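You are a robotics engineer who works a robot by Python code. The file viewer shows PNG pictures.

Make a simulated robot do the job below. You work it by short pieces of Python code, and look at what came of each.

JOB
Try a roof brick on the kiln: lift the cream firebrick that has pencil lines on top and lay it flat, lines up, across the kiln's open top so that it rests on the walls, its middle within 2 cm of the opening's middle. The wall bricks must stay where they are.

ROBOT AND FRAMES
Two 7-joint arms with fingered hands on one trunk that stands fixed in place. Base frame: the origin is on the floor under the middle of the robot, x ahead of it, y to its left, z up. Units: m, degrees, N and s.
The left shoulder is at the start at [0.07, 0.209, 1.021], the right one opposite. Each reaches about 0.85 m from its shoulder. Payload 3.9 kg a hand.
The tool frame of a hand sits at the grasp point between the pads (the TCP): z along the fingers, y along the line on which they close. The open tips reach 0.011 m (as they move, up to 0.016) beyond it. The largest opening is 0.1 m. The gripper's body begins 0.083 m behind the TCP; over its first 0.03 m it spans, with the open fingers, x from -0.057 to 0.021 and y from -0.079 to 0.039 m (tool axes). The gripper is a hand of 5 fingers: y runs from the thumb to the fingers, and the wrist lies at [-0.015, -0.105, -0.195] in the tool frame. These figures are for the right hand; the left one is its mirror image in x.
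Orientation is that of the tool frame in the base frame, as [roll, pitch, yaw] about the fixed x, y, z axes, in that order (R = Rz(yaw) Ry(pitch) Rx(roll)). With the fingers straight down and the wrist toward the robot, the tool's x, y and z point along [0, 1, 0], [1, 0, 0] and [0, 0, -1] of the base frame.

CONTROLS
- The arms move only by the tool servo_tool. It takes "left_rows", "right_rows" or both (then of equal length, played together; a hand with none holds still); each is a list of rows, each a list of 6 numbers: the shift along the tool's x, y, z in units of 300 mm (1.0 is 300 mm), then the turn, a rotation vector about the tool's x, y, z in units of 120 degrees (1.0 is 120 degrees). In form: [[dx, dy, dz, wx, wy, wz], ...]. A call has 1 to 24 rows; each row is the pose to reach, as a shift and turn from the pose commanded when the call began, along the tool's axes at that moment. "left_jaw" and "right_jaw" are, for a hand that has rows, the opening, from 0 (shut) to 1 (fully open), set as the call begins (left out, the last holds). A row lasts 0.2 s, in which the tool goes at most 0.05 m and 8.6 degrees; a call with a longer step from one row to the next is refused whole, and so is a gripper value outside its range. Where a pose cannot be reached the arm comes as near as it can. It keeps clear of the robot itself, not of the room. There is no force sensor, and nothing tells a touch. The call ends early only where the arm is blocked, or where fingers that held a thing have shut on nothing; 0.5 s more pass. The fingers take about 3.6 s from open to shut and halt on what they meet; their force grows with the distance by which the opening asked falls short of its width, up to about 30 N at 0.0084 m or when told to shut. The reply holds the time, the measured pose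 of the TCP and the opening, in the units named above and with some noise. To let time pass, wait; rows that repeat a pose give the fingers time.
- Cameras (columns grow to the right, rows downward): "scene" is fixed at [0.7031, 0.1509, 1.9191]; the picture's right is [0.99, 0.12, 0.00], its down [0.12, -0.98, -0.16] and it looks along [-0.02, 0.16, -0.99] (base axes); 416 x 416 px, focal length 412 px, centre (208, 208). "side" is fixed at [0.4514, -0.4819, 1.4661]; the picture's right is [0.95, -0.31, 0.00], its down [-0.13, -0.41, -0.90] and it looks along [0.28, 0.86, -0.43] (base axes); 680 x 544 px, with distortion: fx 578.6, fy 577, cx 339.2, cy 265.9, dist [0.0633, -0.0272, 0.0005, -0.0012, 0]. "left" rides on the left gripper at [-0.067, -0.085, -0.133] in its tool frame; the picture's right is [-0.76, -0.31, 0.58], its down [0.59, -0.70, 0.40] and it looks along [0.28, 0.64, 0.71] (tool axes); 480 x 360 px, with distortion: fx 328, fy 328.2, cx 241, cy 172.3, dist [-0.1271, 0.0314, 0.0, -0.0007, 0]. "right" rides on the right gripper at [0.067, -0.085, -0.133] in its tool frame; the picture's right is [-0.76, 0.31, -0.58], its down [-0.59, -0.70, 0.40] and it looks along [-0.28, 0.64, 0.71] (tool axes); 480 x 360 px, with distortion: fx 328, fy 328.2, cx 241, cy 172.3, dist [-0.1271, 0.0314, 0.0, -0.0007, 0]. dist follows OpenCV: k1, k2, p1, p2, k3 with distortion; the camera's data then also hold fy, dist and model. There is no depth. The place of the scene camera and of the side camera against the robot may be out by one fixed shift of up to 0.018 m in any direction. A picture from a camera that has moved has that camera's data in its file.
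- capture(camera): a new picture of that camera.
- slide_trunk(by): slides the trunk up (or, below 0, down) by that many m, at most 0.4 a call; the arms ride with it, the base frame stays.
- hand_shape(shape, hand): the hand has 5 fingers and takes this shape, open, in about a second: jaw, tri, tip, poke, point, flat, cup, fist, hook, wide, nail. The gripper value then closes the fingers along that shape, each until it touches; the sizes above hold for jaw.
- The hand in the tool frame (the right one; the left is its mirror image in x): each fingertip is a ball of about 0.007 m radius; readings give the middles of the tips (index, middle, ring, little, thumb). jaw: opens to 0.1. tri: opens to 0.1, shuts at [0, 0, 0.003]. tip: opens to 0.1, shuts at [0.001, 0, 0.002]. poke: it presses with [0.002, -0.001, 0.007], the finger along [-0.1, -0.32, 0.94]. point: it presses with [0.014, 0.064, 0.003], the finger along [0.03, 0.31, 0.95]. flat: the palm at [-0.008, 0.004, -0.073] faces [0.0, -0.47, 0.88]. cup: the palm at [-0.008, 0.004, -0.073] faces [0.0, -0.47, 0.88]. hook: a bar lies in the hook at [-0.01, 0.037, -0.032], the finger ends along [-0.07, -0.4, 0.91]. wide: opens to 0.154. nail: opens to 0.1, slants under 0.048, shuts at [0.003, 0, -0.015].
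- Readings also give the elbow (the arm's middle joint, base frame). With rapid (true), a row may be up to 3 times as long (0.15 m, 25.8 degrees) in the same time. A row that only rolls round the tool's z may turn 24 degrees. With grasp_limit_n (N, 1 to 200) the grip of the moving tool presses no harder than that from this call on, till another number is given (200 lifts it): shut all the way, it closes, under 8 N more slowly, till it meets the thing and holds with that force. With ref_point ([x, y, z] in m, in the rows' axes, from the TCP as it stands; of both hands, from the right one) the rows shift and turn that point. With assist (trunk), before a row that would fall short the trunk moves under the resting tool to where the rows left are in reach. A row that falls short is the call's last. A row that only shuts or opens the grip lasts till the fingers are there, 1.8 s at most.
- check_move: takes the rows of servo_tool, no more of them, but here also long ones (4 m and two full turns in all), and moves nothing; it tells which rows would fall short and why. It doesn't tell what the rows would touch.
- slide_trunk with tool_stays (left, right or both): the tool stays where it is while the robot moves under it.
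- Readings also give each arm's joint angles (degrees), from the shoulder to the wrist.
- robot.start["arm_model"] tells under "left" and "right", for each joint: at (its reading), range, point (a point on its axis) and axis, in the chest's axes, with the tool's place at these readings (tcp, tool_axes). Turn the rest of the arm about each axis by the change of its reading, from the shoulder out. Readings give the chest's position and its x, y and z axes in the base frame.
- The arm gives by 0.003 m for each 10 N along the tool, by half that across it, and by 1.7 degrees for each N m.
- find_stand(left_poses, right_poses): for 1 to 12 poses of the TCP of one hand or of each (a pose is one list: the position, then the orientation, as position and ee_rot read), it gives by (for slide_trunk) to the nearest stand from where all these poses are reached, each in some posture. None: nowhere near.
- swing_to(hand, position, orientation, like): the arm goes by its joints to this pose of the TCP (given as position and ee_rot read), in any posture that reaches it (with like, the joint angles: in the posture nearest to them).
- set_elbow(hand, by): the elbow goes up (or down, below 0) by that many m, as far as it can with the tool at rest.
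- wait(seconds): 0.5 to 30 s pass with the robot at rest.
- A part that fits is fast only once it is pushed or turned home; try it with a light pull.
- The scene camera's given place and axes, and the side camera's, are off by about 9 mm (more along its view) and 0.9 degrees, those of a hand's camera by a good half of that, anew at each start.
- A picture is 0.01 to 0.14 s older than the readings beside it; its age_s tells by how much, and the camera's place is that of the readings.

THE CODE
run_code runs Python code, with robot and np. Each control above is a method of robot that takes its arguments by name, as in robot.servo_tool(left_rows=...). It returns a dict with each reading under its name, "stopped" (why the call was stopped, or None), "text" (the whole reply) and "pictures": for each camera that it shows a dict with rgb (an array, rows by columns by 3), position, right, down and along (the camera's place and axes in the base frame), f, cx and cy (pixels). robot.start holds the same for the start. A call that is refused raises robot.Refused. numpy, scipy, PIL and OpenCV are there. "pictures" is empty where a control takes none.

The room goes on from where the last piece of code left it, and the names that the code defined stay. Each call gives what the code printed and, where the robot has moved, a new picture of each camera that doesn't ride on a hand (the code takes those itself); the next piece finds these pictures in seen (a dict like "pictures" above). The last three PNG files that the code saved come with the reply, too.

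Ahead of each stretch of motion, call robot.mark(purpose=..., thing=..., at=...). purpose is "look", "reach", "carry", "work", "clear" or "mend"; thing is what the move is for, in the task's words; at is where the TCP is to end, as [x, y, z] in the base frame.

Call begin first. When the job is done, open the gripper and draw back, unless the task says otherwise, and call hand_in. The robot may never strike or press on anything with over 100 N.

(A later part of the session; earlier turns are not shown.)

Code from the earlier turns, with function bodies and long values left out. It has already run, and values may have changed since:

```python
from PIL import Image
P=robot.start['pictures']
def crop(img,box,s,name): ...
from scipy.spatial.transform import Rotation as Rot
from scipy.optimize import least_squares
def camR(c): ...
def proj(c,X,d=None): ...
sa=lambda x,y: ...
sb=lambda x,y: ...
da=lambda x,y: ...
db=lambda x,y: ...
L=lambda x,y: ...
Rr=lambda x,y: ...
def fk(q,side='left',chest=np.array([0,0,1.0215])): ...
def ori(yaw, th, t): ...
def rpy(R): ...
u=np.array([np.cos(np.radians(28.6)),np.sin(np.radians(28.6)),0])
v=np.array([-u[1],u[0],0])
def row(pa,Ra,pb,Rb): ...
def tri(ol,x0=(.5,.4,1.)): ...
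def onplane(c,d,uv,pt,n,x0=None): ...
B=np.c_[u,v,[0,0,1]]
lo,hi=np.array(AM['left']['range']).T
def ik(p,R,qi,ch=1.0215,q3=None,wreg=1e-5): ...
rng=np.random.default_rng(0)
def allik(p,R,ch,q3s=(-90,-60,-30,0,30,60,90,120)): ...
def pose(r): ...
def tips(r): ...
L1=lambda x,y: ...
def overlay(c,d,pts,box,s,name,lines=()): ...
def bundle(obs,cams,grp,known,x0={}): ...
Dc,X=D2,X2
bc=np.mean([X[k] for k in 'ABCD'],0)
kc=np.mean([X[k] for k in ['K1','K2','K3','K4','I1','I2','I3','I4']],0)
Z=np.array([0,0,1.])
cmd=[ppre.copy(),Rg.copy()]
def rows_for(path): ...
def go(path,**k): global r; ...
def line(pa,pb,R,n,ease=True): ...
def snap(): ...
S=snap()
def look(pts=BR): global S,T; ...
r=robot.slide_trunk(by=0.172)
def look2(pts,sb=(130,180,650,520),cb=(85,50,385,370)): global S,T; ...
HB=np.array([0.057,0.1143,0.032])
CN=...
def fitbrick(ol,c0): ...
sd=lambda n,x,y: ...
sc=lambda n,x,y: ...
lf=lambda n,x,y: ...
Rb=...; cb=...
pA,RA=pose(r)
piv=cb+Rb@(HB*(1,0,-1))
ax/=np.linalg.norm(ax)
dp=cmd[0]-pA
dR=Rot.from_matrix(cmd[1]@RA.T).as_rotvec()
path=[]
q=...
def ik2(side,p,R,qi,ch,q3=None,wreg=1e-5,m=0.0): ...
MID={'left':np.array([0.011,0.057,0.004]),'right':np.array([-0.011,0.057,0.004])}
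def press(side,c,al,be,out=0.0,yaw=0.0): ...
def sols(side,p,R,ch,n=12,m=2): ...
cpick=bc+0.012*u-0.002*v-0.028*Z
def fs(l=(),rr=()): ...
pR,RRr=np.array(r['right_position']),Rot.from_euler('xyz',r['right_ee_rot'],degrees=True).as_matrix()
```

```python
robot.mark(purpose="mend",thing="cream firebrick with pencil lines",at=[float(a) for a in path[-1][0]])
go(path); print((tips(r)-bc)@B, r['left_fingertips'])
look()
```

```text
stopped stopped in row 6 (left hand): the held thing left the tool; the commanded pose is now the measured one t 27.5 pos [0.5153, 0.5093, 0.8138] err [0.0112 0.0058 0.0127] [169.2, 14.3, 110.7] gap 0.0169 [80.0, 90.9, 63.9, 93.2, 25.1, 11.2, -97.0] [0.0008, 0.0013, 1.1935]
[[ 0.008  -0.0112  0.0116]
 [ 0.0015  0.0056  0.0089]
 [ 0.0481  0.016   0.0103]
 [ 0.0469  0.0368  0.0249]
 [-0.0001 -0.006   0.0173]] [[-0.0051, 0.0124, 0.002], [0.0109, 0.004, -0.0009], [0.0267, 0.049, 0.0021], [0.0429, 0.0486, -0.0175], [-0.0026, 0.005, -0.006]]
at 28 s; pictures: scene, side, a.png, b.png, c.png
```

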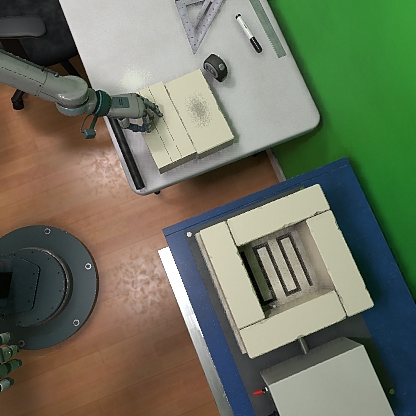

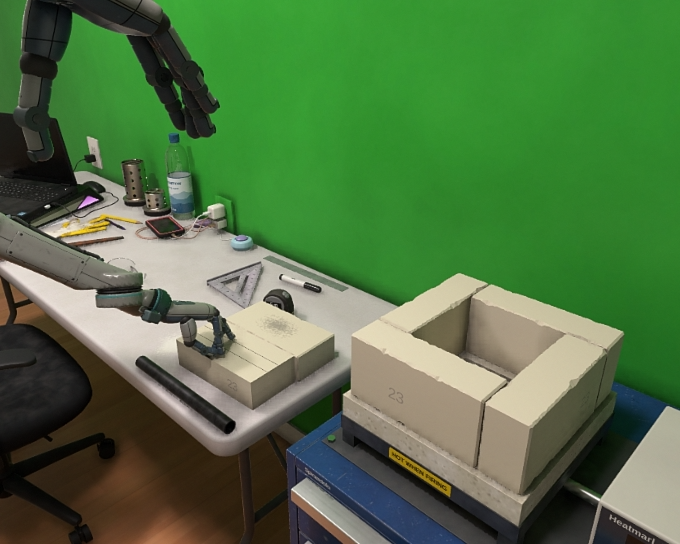

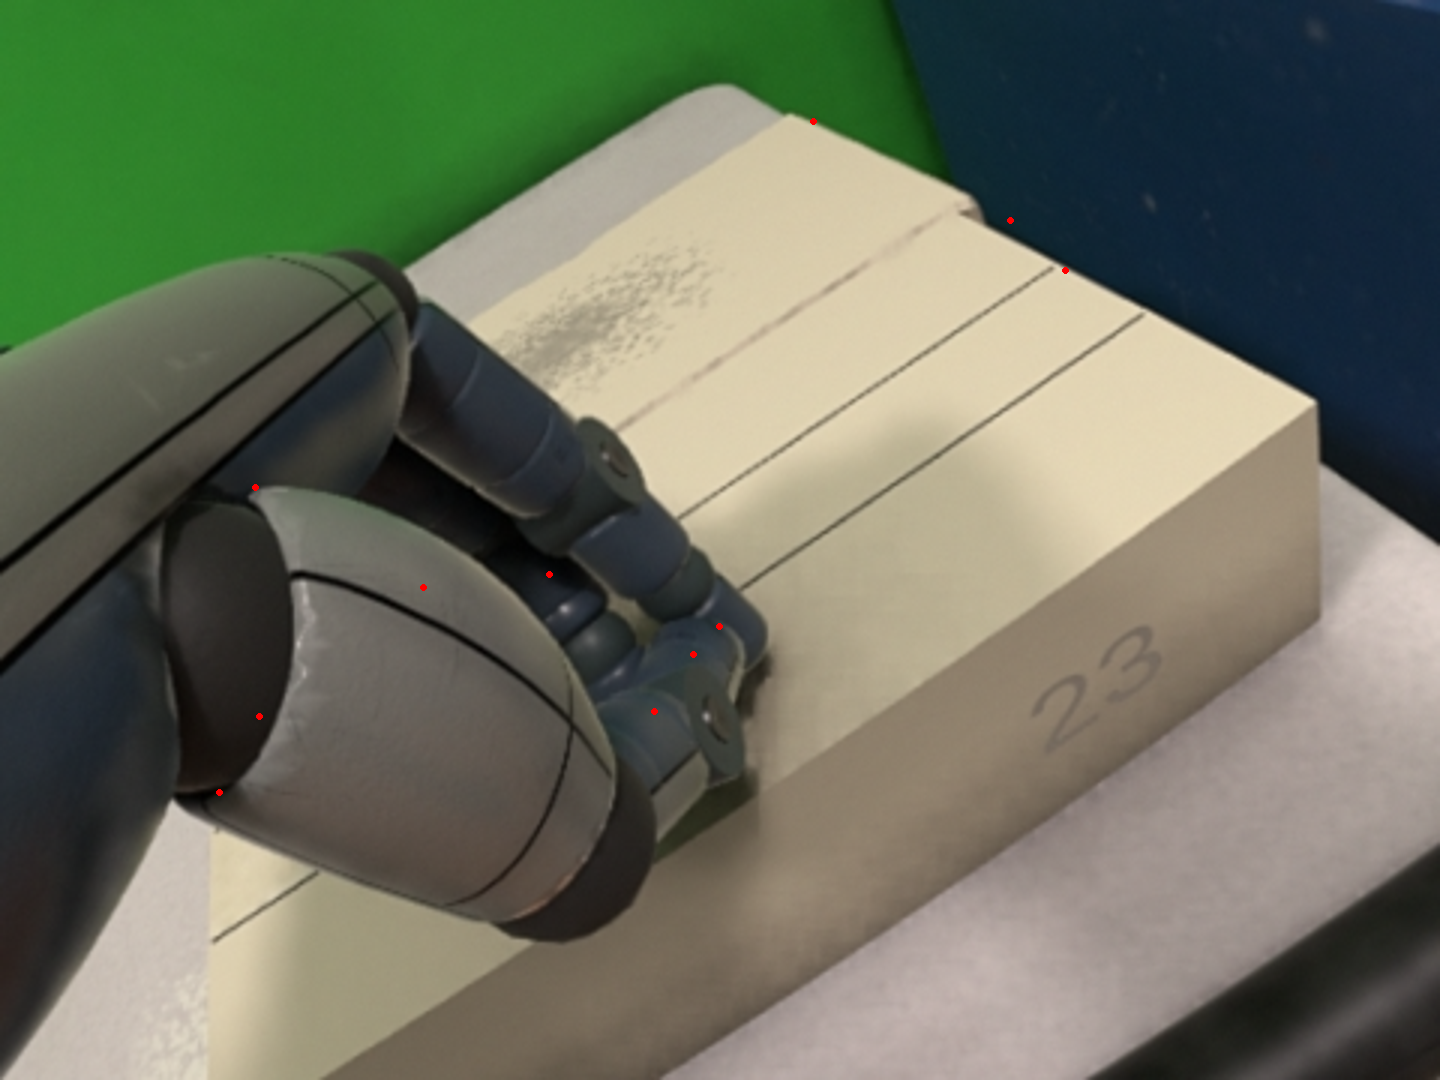

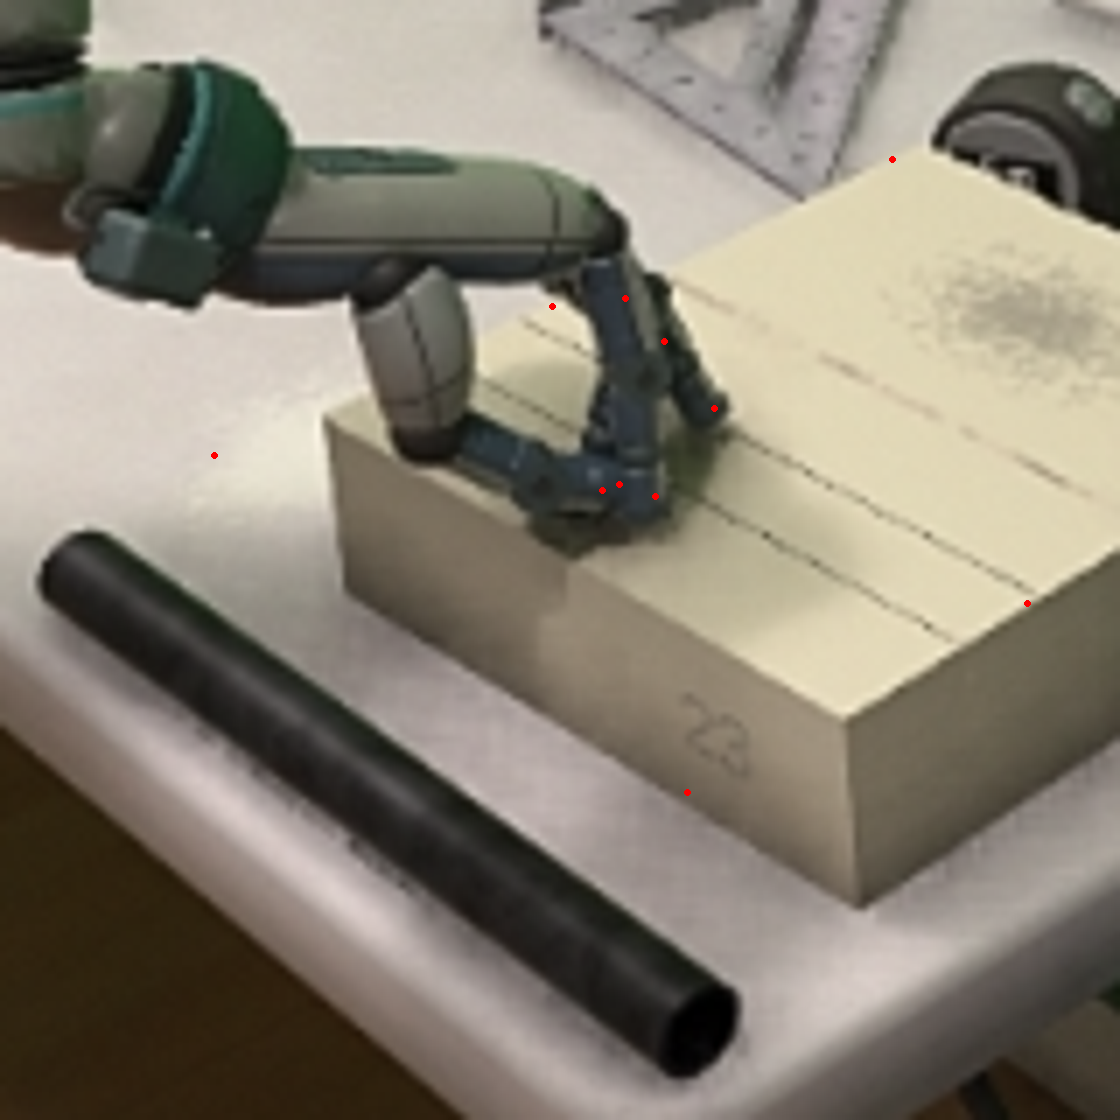

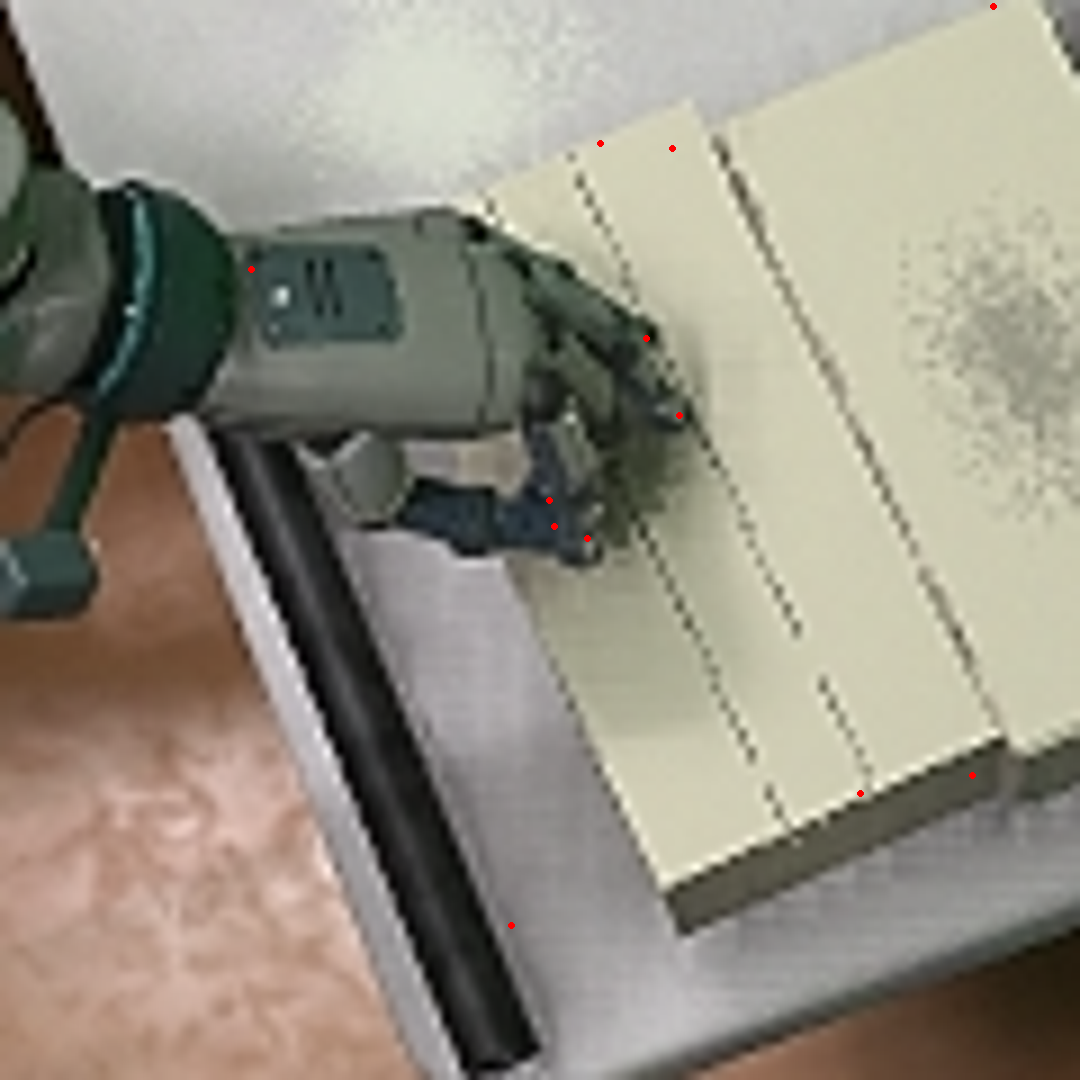

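```python
cb,Rb,ang=fitbrick([sd('A',323,417),sd('D',848,719),sd('Db',862,909),sd('Ab',345,590),sc('D',663,895),sc('C',1005,735),sc('B',692,98),sc('Db',680,938),lf('D',1317,402),lf('Db',1321,618),lf('C',958,213),lf('ln1',1054,267),lf('ln2',1144,314)],bc)
print((cb-bc)@B,ang)
x,r_=tri([(S['scene'],Dc['scene'],sc('H',1015,757)[2]),(S['left'],Dc['left'],(975/3,205/3))],bc); print('H moved',(x-X['H'])@B)
yawb=ang[2]; Qb=Rot.from_euler('z',yawb,degrees=True).as_matrix(); ub,vb=Qb@u,Qb@v
cpick=cb.copy(); cpick[2]=bc[2]-0.028
for al,be in [(28,10),(26,12)]:
  for push in (0.05,0.065,0.08):
    for ch in (0.93,1.0):
        p,R=press('right',cpick-push*vb,al,be,-0.01,yawb); q,e=ik2('right',p,R,np.array([85,-15,80,55,30,35,-30.]),ch,m=2); print(al,be,push,ch,np.round(q),round(e,4))
for n,ol in [('box',[sb(918,878),('side',(667,407))]),('cab',[('scene',(162,230)),da(835,848),Rr(185,271)])]:
    x,r_=tri([(P[c_],Dc[c_],uv) for c_,uv in ol],kc); print(n,x,(x-kc)@B,r_)
```

```text
res [ 0.2 -0.4 -0.1  0.4 -0.4  1.   0.2  0.6 -0.  -0.7 -0.4 -0.1 -0.2  0.1  0.1 -0.  -0.9 -0.2 -0.2  0.5 -1.2  0.4  0.9 -0.4  1.2 -0.5]
[ 0.0395 -0.0009 -0.0325] [0.273  0.4256 3.7613]
H moved [0.0146 0.0014 0.0001]
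28 10 0.05 0.93 [ 84. -21.  90.  49.  36.  38. -48.] 0.0085
28 10 0.05 1.0 [ 75. -21.  90.  47.  26.  34. -44.] 0.014
28 10 0.065 0.93 [ 85. -21.  90.  47.  39.  37. -51.] 0.0009
28 10 0.065 1.0 [ 75. -21.  90.  45.  29.  32. -46.] 0.0067
28 10 0.08 0.93 [ 89. -19.  83.  48.  45.  34. -47.] 0.0
28 10 0.08 1.0 [ 78. -21.  86.  43.  35.  29. -46.] 0.0
26 12 0.05 0.93 [ 83. -21.  90.  48.  36.  34. -48.] 0.0026
26 12 0.05 1.0 [ 74. -21.  90.  46.  26.  29. -44.] 0.009
26 12 0.065 0.93 [ 88. -20.  83.  48.  43.  30. -43.] 0.0
26 12 0.065 1.0 [ 74. -21.  90.  43.  30.  28. -46.] 0.0018
26 12 0.08 0.93 [ 88. -17.  82.  50.  44.  30. -44.] 0.0
26 12 0.08 1.0 [ 81. -20.  78.  44.  37.  23. -36.] 0.0
box [1.1033 0.0208 0.921 ] [ 0.1078 -0.2314 -0.0679] [-1.  -0.8  0.8 -0.2]
cab [0.5944 0.2418 0.7813] [-0.2333  0.2062 -0.2076] [ 0.   0.2 -0.3  0.4  0.2 -0.6]
at 28 s; pictures: none, as the robot has not moved
```

```python
from scipy.spatial.transform import Slerp
def pose2(r,side): return np.array(r[side+'_position']),Rot.from_euler('xyz',r[side+'_ee_rot'],degrees=True).as_matrix()
def tips2(r,side):
    p,R=pose2(r,side); return p+np.array(r[side+'_fingertips'])@R.T
C={'left':list(pose2(r,'left')),'right':list(pose2(r,'right'))}
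def rows2(side,path): return [[float(a) for a in row(C[side][0],C[side][1],p,R)] for p,R in path]
def show():
    print('stopped',r['stopped'],'t',r['time'],'chest',r['chest position'])
    for s_ in ('left','right'):
        p,R=pose2(r,s_); print(' ',s_,p,'err uvz',(p-C[s_][0])@B,'rot',np.degrees(Rot.from_matrix(R@C[s_][1].T).as_rotvec()@B).round(1),'gap',r[s_+'_finger_gap'],r[s_+'_joint angles'])
def go2(left=None,right=None,**k):
    global r
    if left: k['left_rows']=rows2('left',left)
    if right: k['right_rows']=rows2('right',right)
    r=robot.servo_tool(**k)
    for s_,pth in (('left',left),('right',right)):
        if pth: C[s_]=[pth[-1][0].copy(),pth[-1][1].copy()]
    show()
def chk(left=None,right=None):
    k={}
    if left: k['left_rows']=rows2('left',left)
    if right: k['right_rows']=rows2('right',right)
    print(robot.check_move(**k)['text'])
def ease(n,w=0.6):
    s=np.arange(1,n+1)/n; return (1-w)*s+w*(3*s**2-2*s**3)
def bez(pts,Ra,Rb_,n,r0=0.0,r1=1.0,w=0.6):
    sl=Slerp([0,1],Rot.from_matrix([Ra,Rb_])); out=[]
    for a in ease(n,w):
        q=np.array(pts)
        while len(q)>1: q=q[:-1]*(1-a)+q[1:]*a
        out.append((q[0],sl(np.clip((a-r0)/(r1-r0),0,1)).as_matrix()))
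    return out
def sim(side,path,ch,q=None):
    q=np.array(r[side+'_joint angles']) if q is None else q
    for p,R in path:
        q,e=ik2(side,p,R,q,ch,wreg=2e-5); print('   ',p,np.round(q),round(e,4))
    return q
pL,RL=press('left',cpick,50,11,0.02,yawb)
pLup=pL+0.07*Z
pa,Ra=C['left']
path=bez([pa,pa+0.07*Z,pLup],Ra,RL,12,r0=0.1)
sim('left',path,1.1935); chk(left=path)
TJ=np.array(robot.start['left_fingertips'])
print([round(float(((p+TJ@R.T-bc)@Z).min()),3) for p,R in path])
```

```text
[0.5152 0.5095 0.82  ] [  80.   91.   65.   93.   31.   12. -103.] 0.0
    [0.5148 0.5106 0.8286] [  80.   92.   66.   94.   36.   13. -109.] 0.0
    [0.5138 0.5132 0.8385] [  80.   94.   67.   95.   42.   14. -107.] 0.0
    [0.5119 0.518  0.8488] [  81.   95.   68.   96.   47.   16. -105.] 0.0
    [0.5091 0.5253 0.8587] [  81.   97.   69.   96.   53.   17. -102.] 0.0
    [0.5052 0.5353 0.8675] [ 82.  99.  69.  96.  60.  19. -99.] 0.0
    [0.5004 0.5477 0.8748] [ 83. 100.  69.  95.  66.  20. -97.] 0.0
    [0.4949 0.5619 0.8804] [ 83. 101.  69.  94.  73.  21. -95.] 0.0
    [0.4891 0.577  0.8844] [ 84. 102.  69.  93.  80.  22. -94.] 0.0
    [0.4835 0.5916 0.8868] [ 86. 103.  68.  91.  86.  24. -93.] 0.0
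    [0.4786 0.6042 0.8881] [ 87. 104.  67.  89.  91.  25. -93.] 0.0
    [0.475  0.6134 0.8887] [ 87. 104.  66.  88.  95.  26. -93.] 0.0
every row is in reach
left fingertips at the last pose, as now bent (base frame): [[0.479, 0.625, 0.882], [0.467, 0.613, 0.878], [0.46, 0.645, 0.836], [0.435, 0.643, 0.839], [0.471, 0.606, 0.893]]
[0.003, 0.012, 0.024, 0.038, 0.041, 0.042, 0.042, 0.041, 0.039, 0.036, 0.034, 0.033]
at 28 s; pictures: scene, side
```

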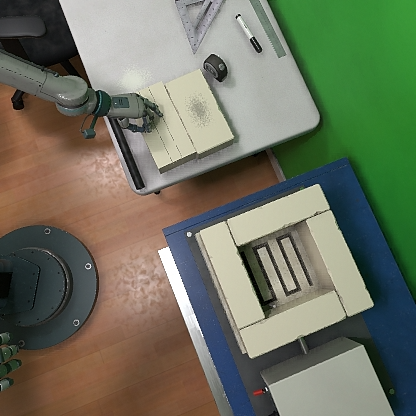

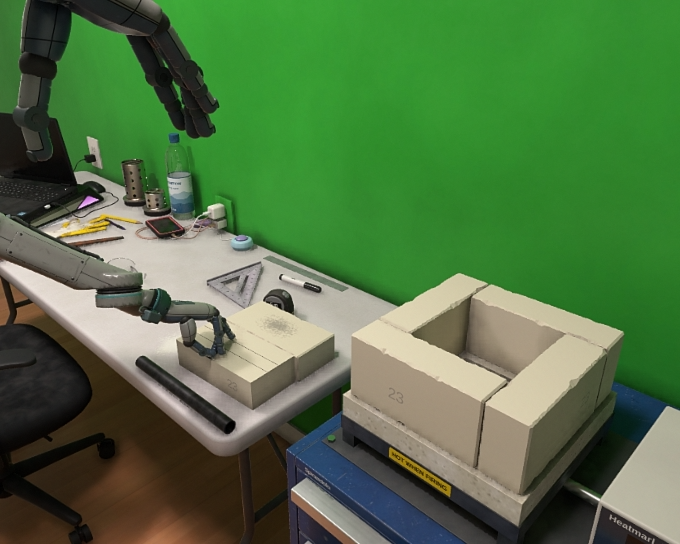

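```python
path=bez([pa,pa+0.075*Z,pLup],Ra,RL,11,r0=0.1,w=0.2)
robot.mark(purpose="mend",thing="cream firebrick with pencil lines",at=[float(a) for a in pL])
go2(left=path,left_jaw=0.65); print(r['left_fingertips'])
if r['stopped'] is None:
    r=robot.slide_trunk(by=-0.26,tool_stays='left'); C['right'][0]=C['right'][0]-0.26*Z; show(); print(r['left_fingertips'],r['left_elbow'])
Bb_=np.c_[ub,vb,Z]
print((tips2(r,'left')-cpick)@Bb_)
```

```text
Traceback (most recent call last):
  File "code31", line 4, in <module>
    go2(left=path,left_jaw=0.65); print(r['left_fingertips'])
    ~~~^^^^^^^^^^^^^^^^^^^^^^^^^
  File "code30", line 16, in go2
    r=robot.servo_tool(**k)
Refused: row 3 steps farther than a row can; nothing moved
at 28 s; pictures: scene, side
```

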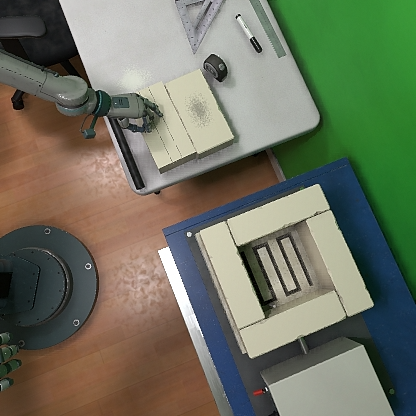

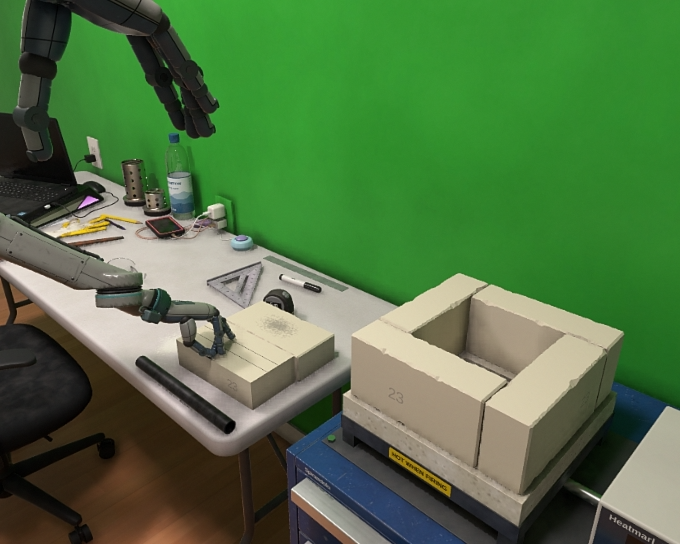

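```python
def steps(side,path):
    pp=[tuple(C[side])]+list(path)
    return max(np.linalg.norm(b[0]-a[0]) for a,b in zip(pp,pp[1:])),max(np.degrees(Rot.from_matrix(a[1].T@b[1]).magnitude()) for a,b in zip(pp,pp[1:]))
path=bez([pa,pa+0.08*Z,pLup],Ra,RL,14,r0=0.08,w=0.1); print(steps('left',path))
go2(left=path,left_jaw=0.65); print(r['left_fingertips'])
if r['stopped'] is None:
    r=robot.slide_trunk(by=-0.26,tool_stays='left'); C['right'][0]=C['right'][0]-0.26*Z; show(); print(r['left_fingertips'],r['left_elbow'])
Bb_=np.c_[ub,vb,Z]
print((tips2(r,'left')-cpick)@Bb_)
```

```text
(np.float64(0.01419789530330108), np.float64(7.290597779925634))
stopped None t 32.0 chest [0.0005, 0.0, 1.1938]
  left [0.4718 0.6126 0.886 ] err uvz [-0.0032  0.0008 -0.0027] rot [-0.  -0.4  0.1] gap 0.0999 [88.3, 104.4, 64.9, 88.4, 94.5, 24.7, -92.8]
  right [ 0.4332 -0.0008  1.3602] err uvz [-0.0018 -0.0018 -0.0003] rot [-0.  -0.1 -0. ] gap 0.1 [142.2, 32.1, 90.7, 92.0, 80.5, 104.1, -172.1]
[[-0.0059, 0.0553, -0.0004], [0.01, 0.0572, 0.0041], [0.0278, 0.0587, -0.0003], [0.0426, 0.0533, -0.0204], [0.0, -0.0569, 0.0026]]
stopped None t 36.4 chest [-0.0008, -0.0002, 0.9331]
  left [0.4718 0.6128 0.8864] err uvz [-0.0031  0.001  -0.0023] rot [-0.1 -0.3  0.1] gap 0.0999 [85.6, 109.9, 108.4, 93.2, 75.7, 72.9, -99.5]
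  right [0.4326 0.0004 1.1003] err uvz [-0.0017 -0.0004 -0.0002] rot [-0.  -0.1 -0. ] gap 0.1 [142.4, 32.1, 90.5, 92.0, 80.7, 104.0, -172.1]
[[-0.0059, 0.0553, -0.0004], [0.01, 0.0572, 0.0041], [0.0278, 0.0587, -0.0003], [0.0426, 0.0533, -0.0204], [0.0, -0.0569, 0.0026]] [-0.0009, 0.4875, 0.9503]
[[ 0.0074  0.1449  0.0818]
 [-0.002   0.1425  0.0682]
 [-0.0166  0.1469  0.0579]
 [-0.0388  0.1591  0.0612]
 [-0.0522  0.0719  0.1432]]
at 36 s; pictures: scene, side
```

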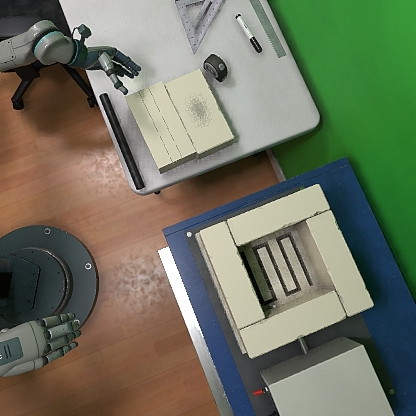

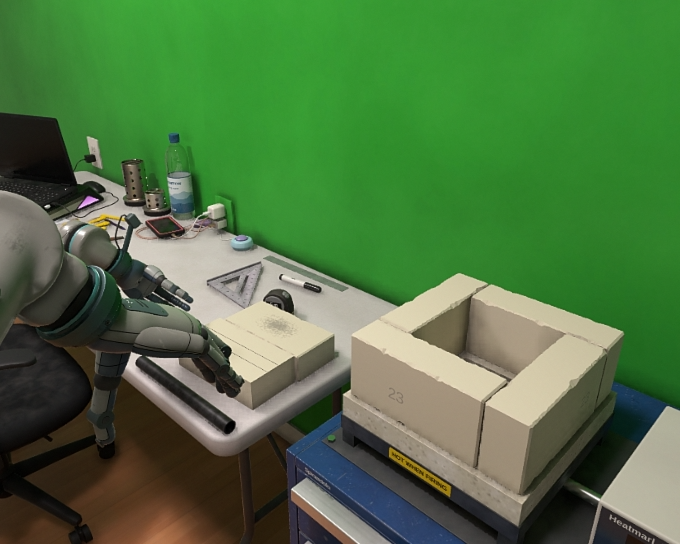

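```python
C={'left':list(pose2(r,'left')),'right':list(pose2(r,'right'))}
TP={'left':np.array(r['left_fingertips']),'right':np.array(r['right_fingertips'])}
AL={'left':50,'right':27}; BE={'left':11,'right':11}
def press(side,c,out=0.0,yaw=0.0):
    al,be=AL[side],BE[side]
    sg=1 if side=='left' else -1; Q=Rot.from_euler('z',yaw,degrees=True).as_matrix(); uu,vv=Q@u,Q@v
    d=np.cos(np.radians(al))*uu-np.sin(np.radians(al))*Z; n=sg*vv; g=np.radians(be+40)
    z=np.cos(g)*d-np.sin(g)*n; y=np.sin(g)*d+np.cos(g)*n; R=np.c_[np.cross(y,z),y,z]
    best=min(np.arange(-6,6.1,.25),key=lambda a:abs(n@Rot.from_rotvec(d*np.radians(a)).as_matrix()@R@(TP[side][0]-TP[side][2])))
    R=Rot.from_rotvec(d*np.radians(best)).as_matrix()@R
    return c+n*(0.1143+0.007+out)-R@TP[side][1],R
cp=cpick+0.001*ub
c2=cp-0.075*v
pL,RL=press('left',cp,0.008,yawb); pL2,_=press('left',c2,-0.002,yawb)
pR_,RR_=press('right',c2,0.015,yawb)
for s_,(p,R) in (('left',press('left',cp,0,yawb)),('right',press('right',cp,0,yawb))): print((p+TP[s_]@R.T-cpick)@Bb_)
pa,Ra=C['left']
lp=bez([pa,pL+0.016*vb,pL],Ra,RL,7)+bez([pL,pL2],RL,RL,13)
pa,Ra=C['right']
rp=bez([pa,(pa+pR_)/2+0.08*Z,pR_+0.07*Z],Ra,RR_,20)
print(steps('left',lp),steps('right',rp))
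sim('left',lp[::3],0.933); print(); sim('right',rp,0.933); chk(lp,rp)
for uv in [(162,230),(347,158)]: print('cab edge',(onplane(P['scene'],Dc['scene'],uv,np.array([.7,.3,.781]),Z)-kc)@B)
print('right tips',(pR_+TP['right']@RR_.T-kc)@B)
```

```text
[[ 0.0103  0.1246  0.0134]
 [ 0.001   0.1213  0.    ]
 [-0.0138  0.1246 -0.0104]
 [-0.0366  0.1359 -0.0074]
 [-0.0457  0.0514  0.0778]]
[[ 0.0048 -0.1238  0.017 ]
 [ 0.001  -0.1213  0.    ]
 [-0.0085 -0.1238 -0.0141]
 [-0.0297 -0.137  -0.0203]
 [-0.073  -0.0499  0.0524]]
(np.float64(0.01605948419193618), np.float64(0.6298431728079176)) (np.float64(0.030034967347441054), np.float64(5.765057029418451))
    [0.4722 0.6136 0.8749] [ 86. 110. 107.  94.  77.  71. -99.] 0.0
    [0.4766 0.6125 0.8306] [ 86. 111.  99.  96.  79.  62. -94.] 0.0
    [0.4825 0.6047 0.8195] [ 86. 111.  97.  97.  78.  59. -90.] 0.0
    [0.4896 0.5918 0.8195] [ 86. 111.  98.  99.  76.  59. -86.] 0.0
    [0.5011 0.5712 0.8195] [ 85. 109.  98. 102.  73.  59. -81.] 0.0
    [0.5131 0.5496 0.8195] [ 85. 108.  99. 104.  69.  60. -76.] 0.0
    [0.5221 0.5334 0.8195] [ 85. 107.  99. 106.  67.  60. -73.] 0.0

    [0.437  0.0092 1.097 ] [ 141.   31.   91.   91.   81.  103. -169.] 0.0
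    [0.4428 0.0209 1.0925] [ 140.   30.   91.   91.   81.  101. -166.] 0.0
    [0.45   0.0351 1.0867] [ 138.   29.   92.   90.   81.   99. -161.] 0.0
    [0.4583 0.0517 1.0796] [ 135.   28.   93.   90.   81.   96. -156.] 0.0
    [0.4676 0.0702 1.0712] [ 133.   26.   93.   89.   80.   93. -150.] 0.0
    [0.4776 0.0903 1.0616] [ 130.   24.   94.   88.   80.   90. -144.] 0.0
    [0.4884 0.1117 1.0507] [ 127.   22.   94.   87.   79.   86. -137.] 0.0
    [0.4996 0.1341 1.0387] [ 124.   20.   95.   87.   78.   82. -130.] 0.0
    [0.5111 0.1572 1.0256] [ 121.   18.   95.   86.   76.   77. -122.] 0.0
    [0.5228 0.1805 1.0115] [ 118.   16.   95.   84.   74.   73. -114.] 0.0
    [0.5345 0.2039 0.9967] [ 114.   13.   95.   83.   71.   69. -107.] 0.0
    [0.546  0.2269 0.9813] [111.  11.  95.  81.  68.  65. -99.] 0.0
    [0.5573 0.2493 0.9657] [108.   8.  95.  79.  65.  61. -91.] 0.0
    [0.568  0.2707 0.9501] [105.   5.  94.  76.  61.  57. -84.] 0.0
    [0.5781 0.2909 0.9349] [102.   1.  94.  73.  58.  53. -77.] 0.0
    [0.5873 0.3094 0.9204] [ 99.  -2.  94.  69.  54.  50. -71.] 0.0
    [0.5956 0.3259 0.907 ] [ 96.  -5.  94.  65.  51.  47. -66.] 0.0
    [0.6028 0.3402 0.8952] [ 94.  -8.  94.  61.  48.  45. -61.] 0.0
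    [0.6086 0.3519 0.8853] [ 91. -11.  94.  58.  46.  43. -58.] 0.0
    [0.613  0.3606 0.8777] [ 90. -13.  94.  54.  45.  41. -56.] 0.0
every row is in reach
left fingertips at the last pose, as now bent (base frame): [[0.531, 0.578, 0.788], [0.524, 0.569, 0.775], [0.51, 0.564, 0.765], [0.484, 0.562, 0.768], [0.523, 0.485, 0.854]]
right fingertips at the last pose, as now bent (base frame): [[0.665, 0.352, 0.862], [0.661, 0.352, 0.845], [0.653, 0.345, 0.831], [0.642, 0.322, 0.825], [0.56, 0.373, 0.898]]
cab edge [-0.2331  0.2069 -0.2079]
cab edge [ 0.3252  0.2042 -0.2079]
right tips [[-0.1175  0.2695 -0.1962]
 [-0.1215  0.2718 -0.2132]
 [-0.1308  0.2687 -0.2273]
 [-0.1511  0.2541 -0.2334]
 [-0.2     0.3382 -0.1608]]
at 36 s; pictures: scene, side
```

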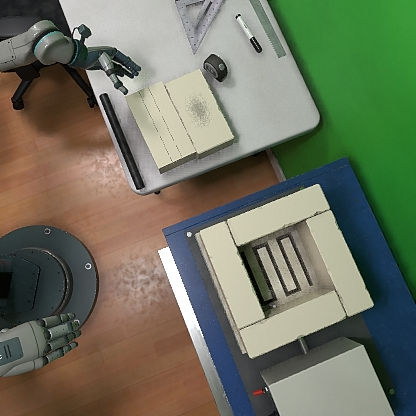

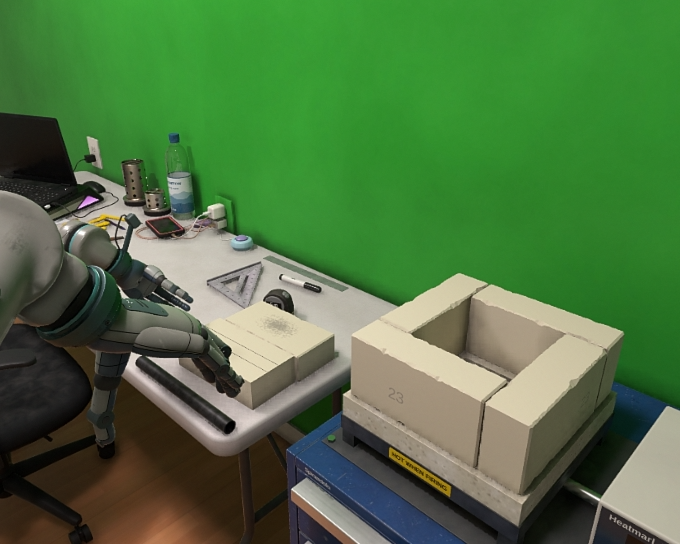

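```python
robot.mark(purpose="reach",thing="cream firebrick with pencil lines",at=[float(a) for a in pL2])
go2(lp,rp); print(np.array(r['left_fingertips'])-TP['left'])
def corners(c,Rb): return np.array([c+Rb@(HB*CN[n]) for n in CN])
def look3(pts,sb=(130,240,370,470),cb_=(85,70,235,220),hand='right'):
    global S
    T=np.r_[tips2(r,'left'),tips2(r,'right')]; S=snap()
    overlay(S['left'],Dc['left'],np.r_[T,pts],(0,0,480,360),2,'l.png'); overlay(S['right'],Dc['right'],np.r_[T,pts],(0,0,480,360),2,'r.png')
    Image.fromarray(np.vstack([np.array(Image.open('l.png')),np.array(Image.open('r.png'))])).save('a.png')
    overlay(S['side'],Dc['side'],np.r_[T,pts],sb,max(2,1250//(sb[2]-sb[0])),'b.png')
    overlay(S['scene'],Dc['scene'],np.r_[T,pts],cb_,max(2,1100//(cb_[2]-cb_[0])),'c.png')
    print('scales',max(2,1250//(sb[2]-sb[0])),max(2,1100//(cb_[2]-cb_[0])))
look3(corners(cb-0.075*v,Bb_))
```

```text
stopped None t 40.9 chest [0.0003, 0.0002, 0.9343]
  left [0.5239 0.5331 0.819 ] err uvz [ 0.0014  0.0023 -0.0005] rot [-0.1  0.2  0.1] gap 0.1002 [87.0, 106.0, 96.9, 105.5, 66.0, 60.8, -72.8]
  right [0.6116 0.361  0.8761] err uvz [-0.0011  0.001  -0.0016] rot [-0.3 -0.1  0.2] gap 0.1 [90.5, -13.1, 93.2, 55.1, 45.0, 40.3, -54.6]
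[[ 0.      0.      0.    ]
 [ 0.      0.      0.    ]
 [-0.0007 -0.0006  0.0001]
 [ 0.      0.      0.    ]
 [ 0.      0.      0.    ]]
scales 5 7
at 41 s; pictures: scene, side, a.png, b.png, c.png
```

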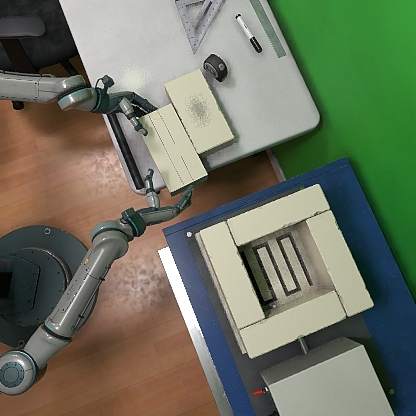

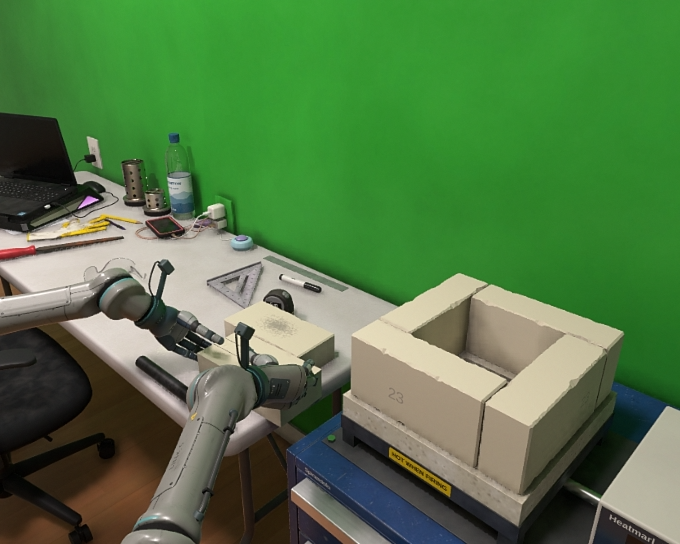

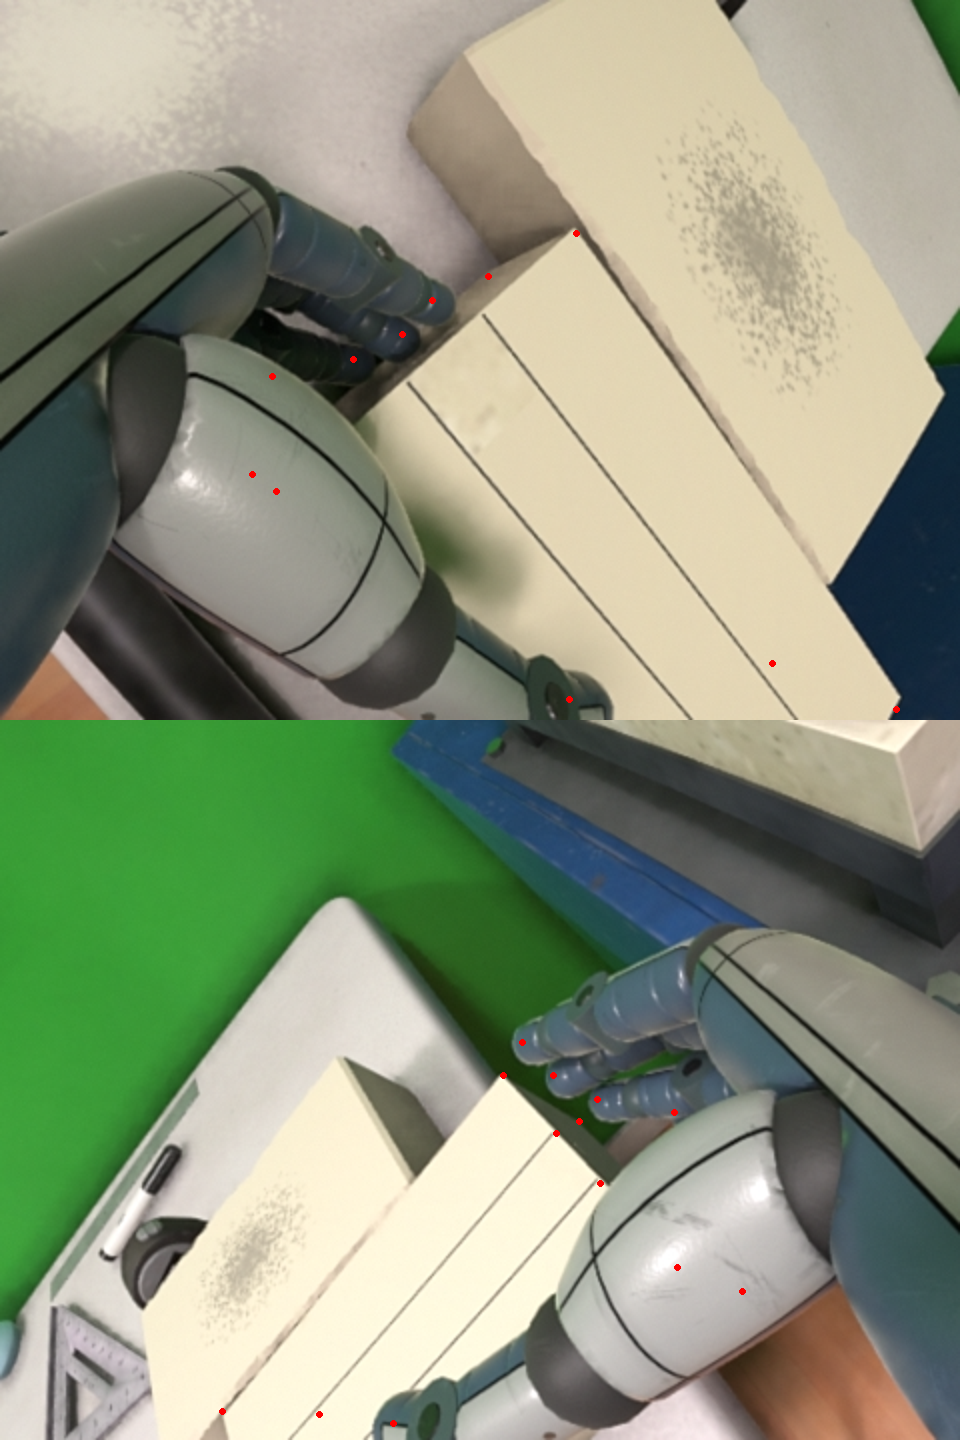

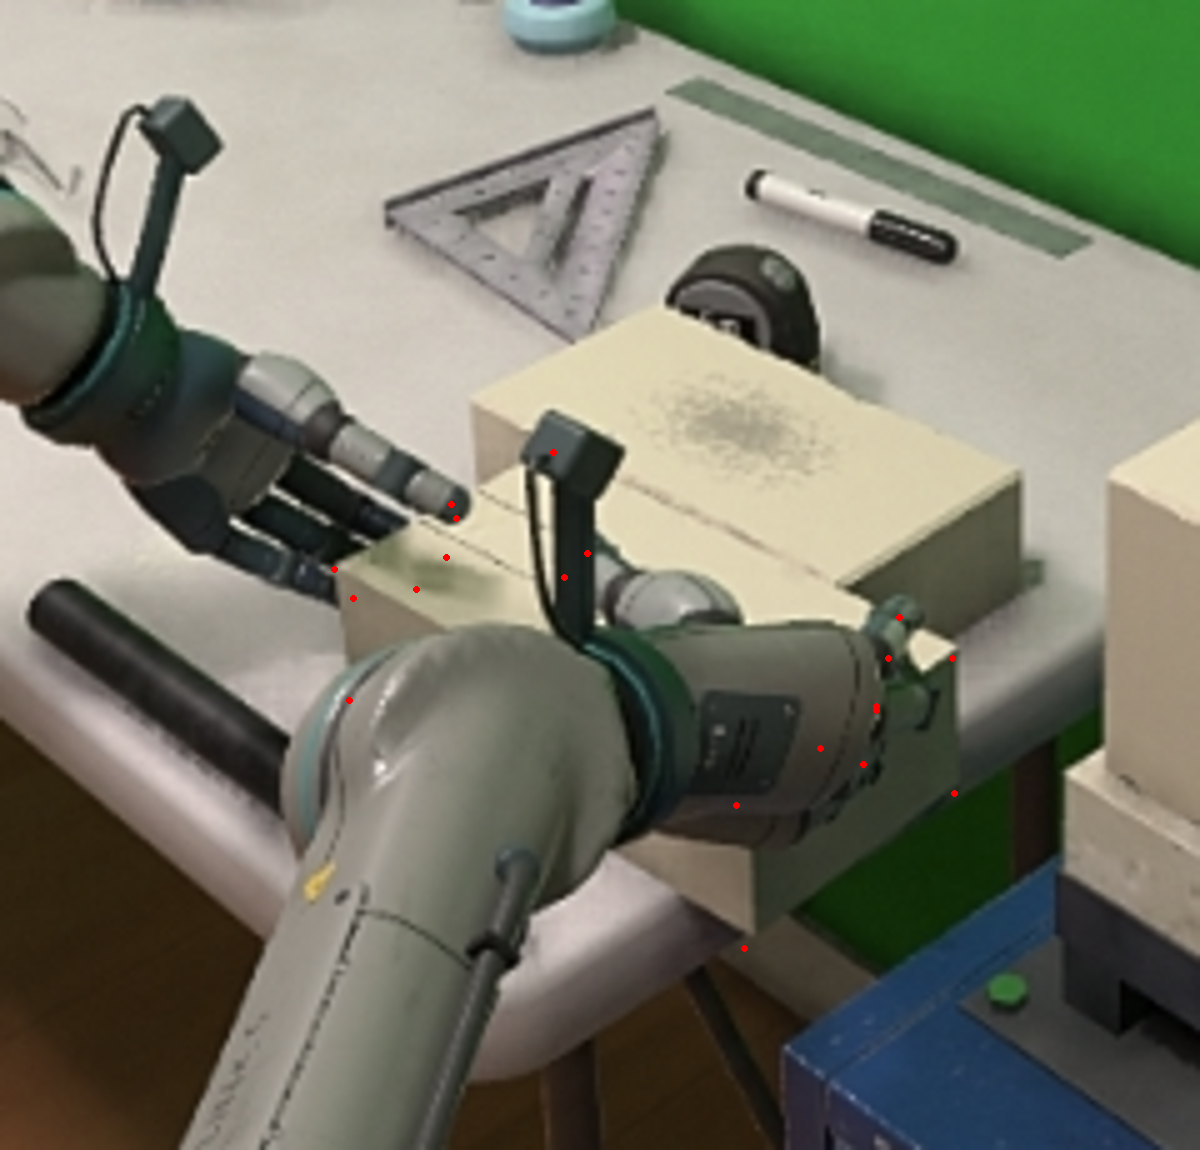

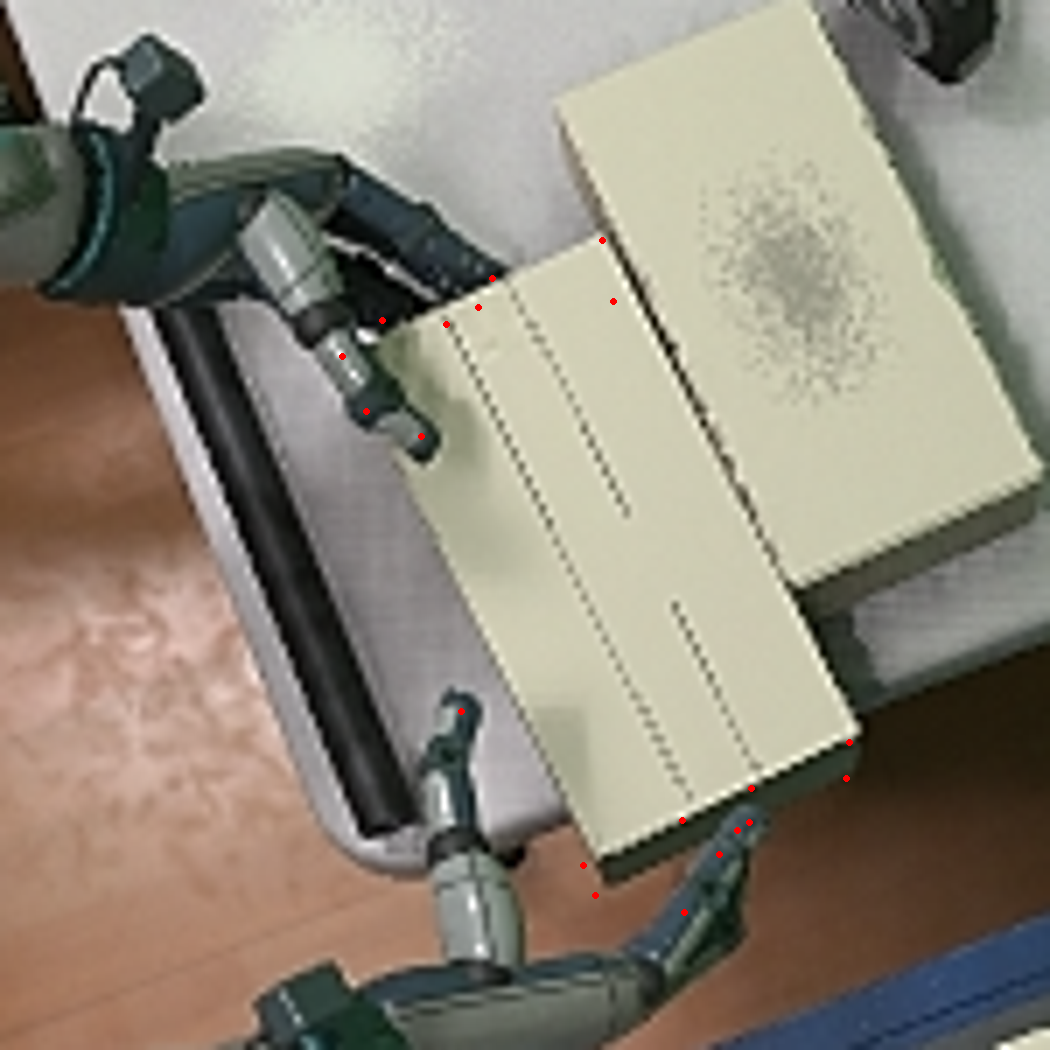

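```python
sd=lambda n,x,y:('side',n,(x/5+130,y/5+240)); sc=lambda n,x,y:('scene',n,(x/7+85,y/7+70)); lf=lambda n,x,y:('left',n,(x/2,y/2)); rt=lambda n,x,y:('right',n,(x/2,(y-720)/2))
cb,Rb,ang=fitbrick([sd('A',337,567),sd('C',957,650),sd('Db',753,937),sc('D',600,860),sc('C',860,728),sc('B',602,232),lf('B',575,227),lf('C',901,697),rt('C',503,1070)],bc)
print((cb-bc)@B,ang)
yawb=ang[2]; Qb=Rot.from_euler('z',yawb,degrees=True).as_matrix(); ub,vb=Qb@u,Qb@v; Bb_=np.c_[ub,vb,Z]
c3=cb.copy(); c3[2]=bc[2]-0.028
print('left tips',(tips2(r,'left')-c3)@Bb_)
pRa,RRa=press('right',c3+0.001*ub+0.002*Z,0.006,yawb); pRb,_=press('right',c3+0.001*ub+0.002*Z,-0.007,yawb)
pa,Ra=C['right']
rp=bez([pa,pRa-0.006*vb,pRa],Ra,RRa,7)+bez([pRa,pRb],RRa,RRa,5,w=0)
pl,Rl=C['left']
lp=[(pl,Rl)]*9+bez([pl,pl-0.005*vb],Rl,Rl,3,w=0)
sim('right',rp[::2]+rp[-1:],0.934); chk(lp,rp)
```

```text
res [ 0.4 -0.3  0.5  0.6 -0.1  0.6 -0.6  0.1 -0.1  1.1  0.7  0.9  0.6  1.  -0.7 -0.  -2.6  0.9]
[ 0.0423 -0.0757 -0.0324] [-0.308   1.3041  4.4602]
left tips [[ 0.0104  0.1247  0.0128]
 [ 0.001   0.1215 -0.0006]
 [-0.0135  0.1245 -0.0102]
 [-0.0364  0.1364 -0.0079]
 [-0.046   0.0521  0.0775]]
    [0.6133 0.3614 0.866 ] [ 89. -14.  93.  54.  44.  39. -54.] 0.0
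    [0.6138 0.3643 0.8336] [ 86. -14.  92.  53.  42.  36. -52.] 0.0
    [0.613  0.3678 0.8134] [ 84. -15.  91.  51.  40.  34. -51.] 0.0
    [0.6118 0.3701 0.8097] [ 83. -16.  91.  50.  40.  34. -51.] 0.0
    [0.6089 0.3744 0.8097] [ 83. -17.  91.  50.  40.  34. -51.] 0.0
    [0.6061 0.3788 0.8097] [ 83. -17.  91.  49.  39.  34. -50.] 0.0
    [0.6047 0.381  0.8097] [ 83. -18.  91.  49.  39.  34. -50.] 0.0
every row is in reach
left fingertips at the last pose, as now bent (base frame): [[0.534, 0.574, 0.788], [0.526, 0.565, 0.775], [0.513, 0.56, 0.766], [0.487, 0.558, 0.768], [0.525, 0.481, 0.854]]
right fingertips at the last pose, as now bent (base frame): [[0.657, 0.373, 0.794], [0.652, 0.373, 0.777], [0.645, 0.365, 0.763], [0.634, 0.343, 0.757], [0.551, 0.392, 0.83]]
at 41 s; pictures: scene, side
```

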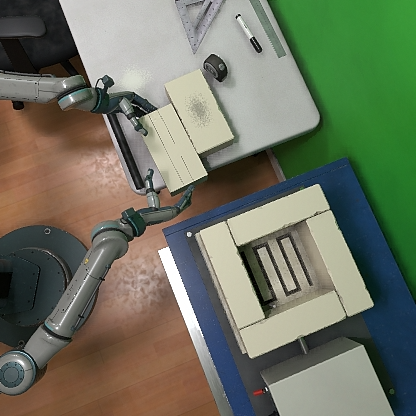

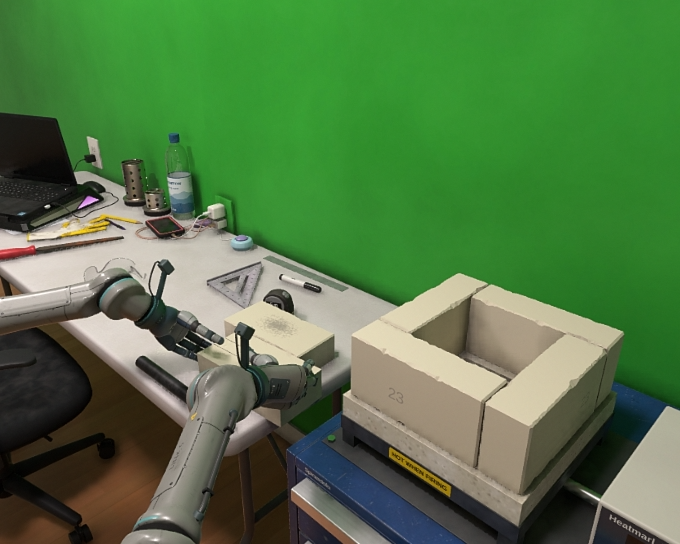

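```python
robot.mark(purpose="reach",thing="cream firebrick with pencil lines",at=[float(a) for a in pRb])
go2(lp,rp)
def rep(c,Bm):
    for s_ in ('left','right'):
        print(s_,'tips in brick frame | deflection'); print(np.c_[(tips2(r,s_)-c)@Bm,np.array(r[s_+'_fingertips'])-TP[s_]][:4])
    Lc,Rc=[C[s_][0]+C[s_][1]@TP[s_][1] for s_ in ('left','right')]
    print('commanded span',np.linalg.norm(Lc-Rc),'real',np.linalg.norm(tips2(r,'left')[1]-tips2(r,'right')[1]))
rep(c3,Bb_)
look3(corners(cb,Bb_))
```

```text
stopped None t 43.8 chest [0.0002, 0.0001, 0.9342]
  left [0.5246 0.5298 0.8181] err uvz [ 0.0001  0.0041 -0.0014] rot [0.2 0.2 0.3] gap 0.1007 [87.0, 105.6, 97.1, 106.0, 64.8, 61.4, -71.7]
  right [0.6052 0.3793 0.809 ] err uvz [-0.0003 -0.0017 -0.0007] rot [-0.4  0.1 -0.5] gap 0.1 [84.0, -17.6, 89.4, 49.6, 39.1, 34.4, -48.6]
left tips in brick frame | deflection
[[ 0.0091  0.1218  0.012   0.      0.      0.    ]
 [-0.0006  0.1213 -0.002   0.0005  0.002  -0.0019]
 [-0.0149  0.1216 -0.0109 -0.0007 -0.0006  0.0001]
 [-0.0378  0.1335 -0.0086  0.      0.      0.    ]]
right tips in brick frame | deflection
[[ 0.0045 -0.1192  0.0181  0.      0.0006  0.0003]
 [ 0.0013 -0.1182  0.0011  0.0003  0.0019 -0.0005]
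 [-0.0091 -0.1198 -0.0132 -0.0003  0.0009 -0.0002]
 [-0.0308 -0.1321 -0.0186  0.      0.      0.    ]]
commanded span 0.22857928945904946 real 0.23950317308018754
scales 5 7
at 44 s; pictures: scene, side, a.png, b.png, c.png
```

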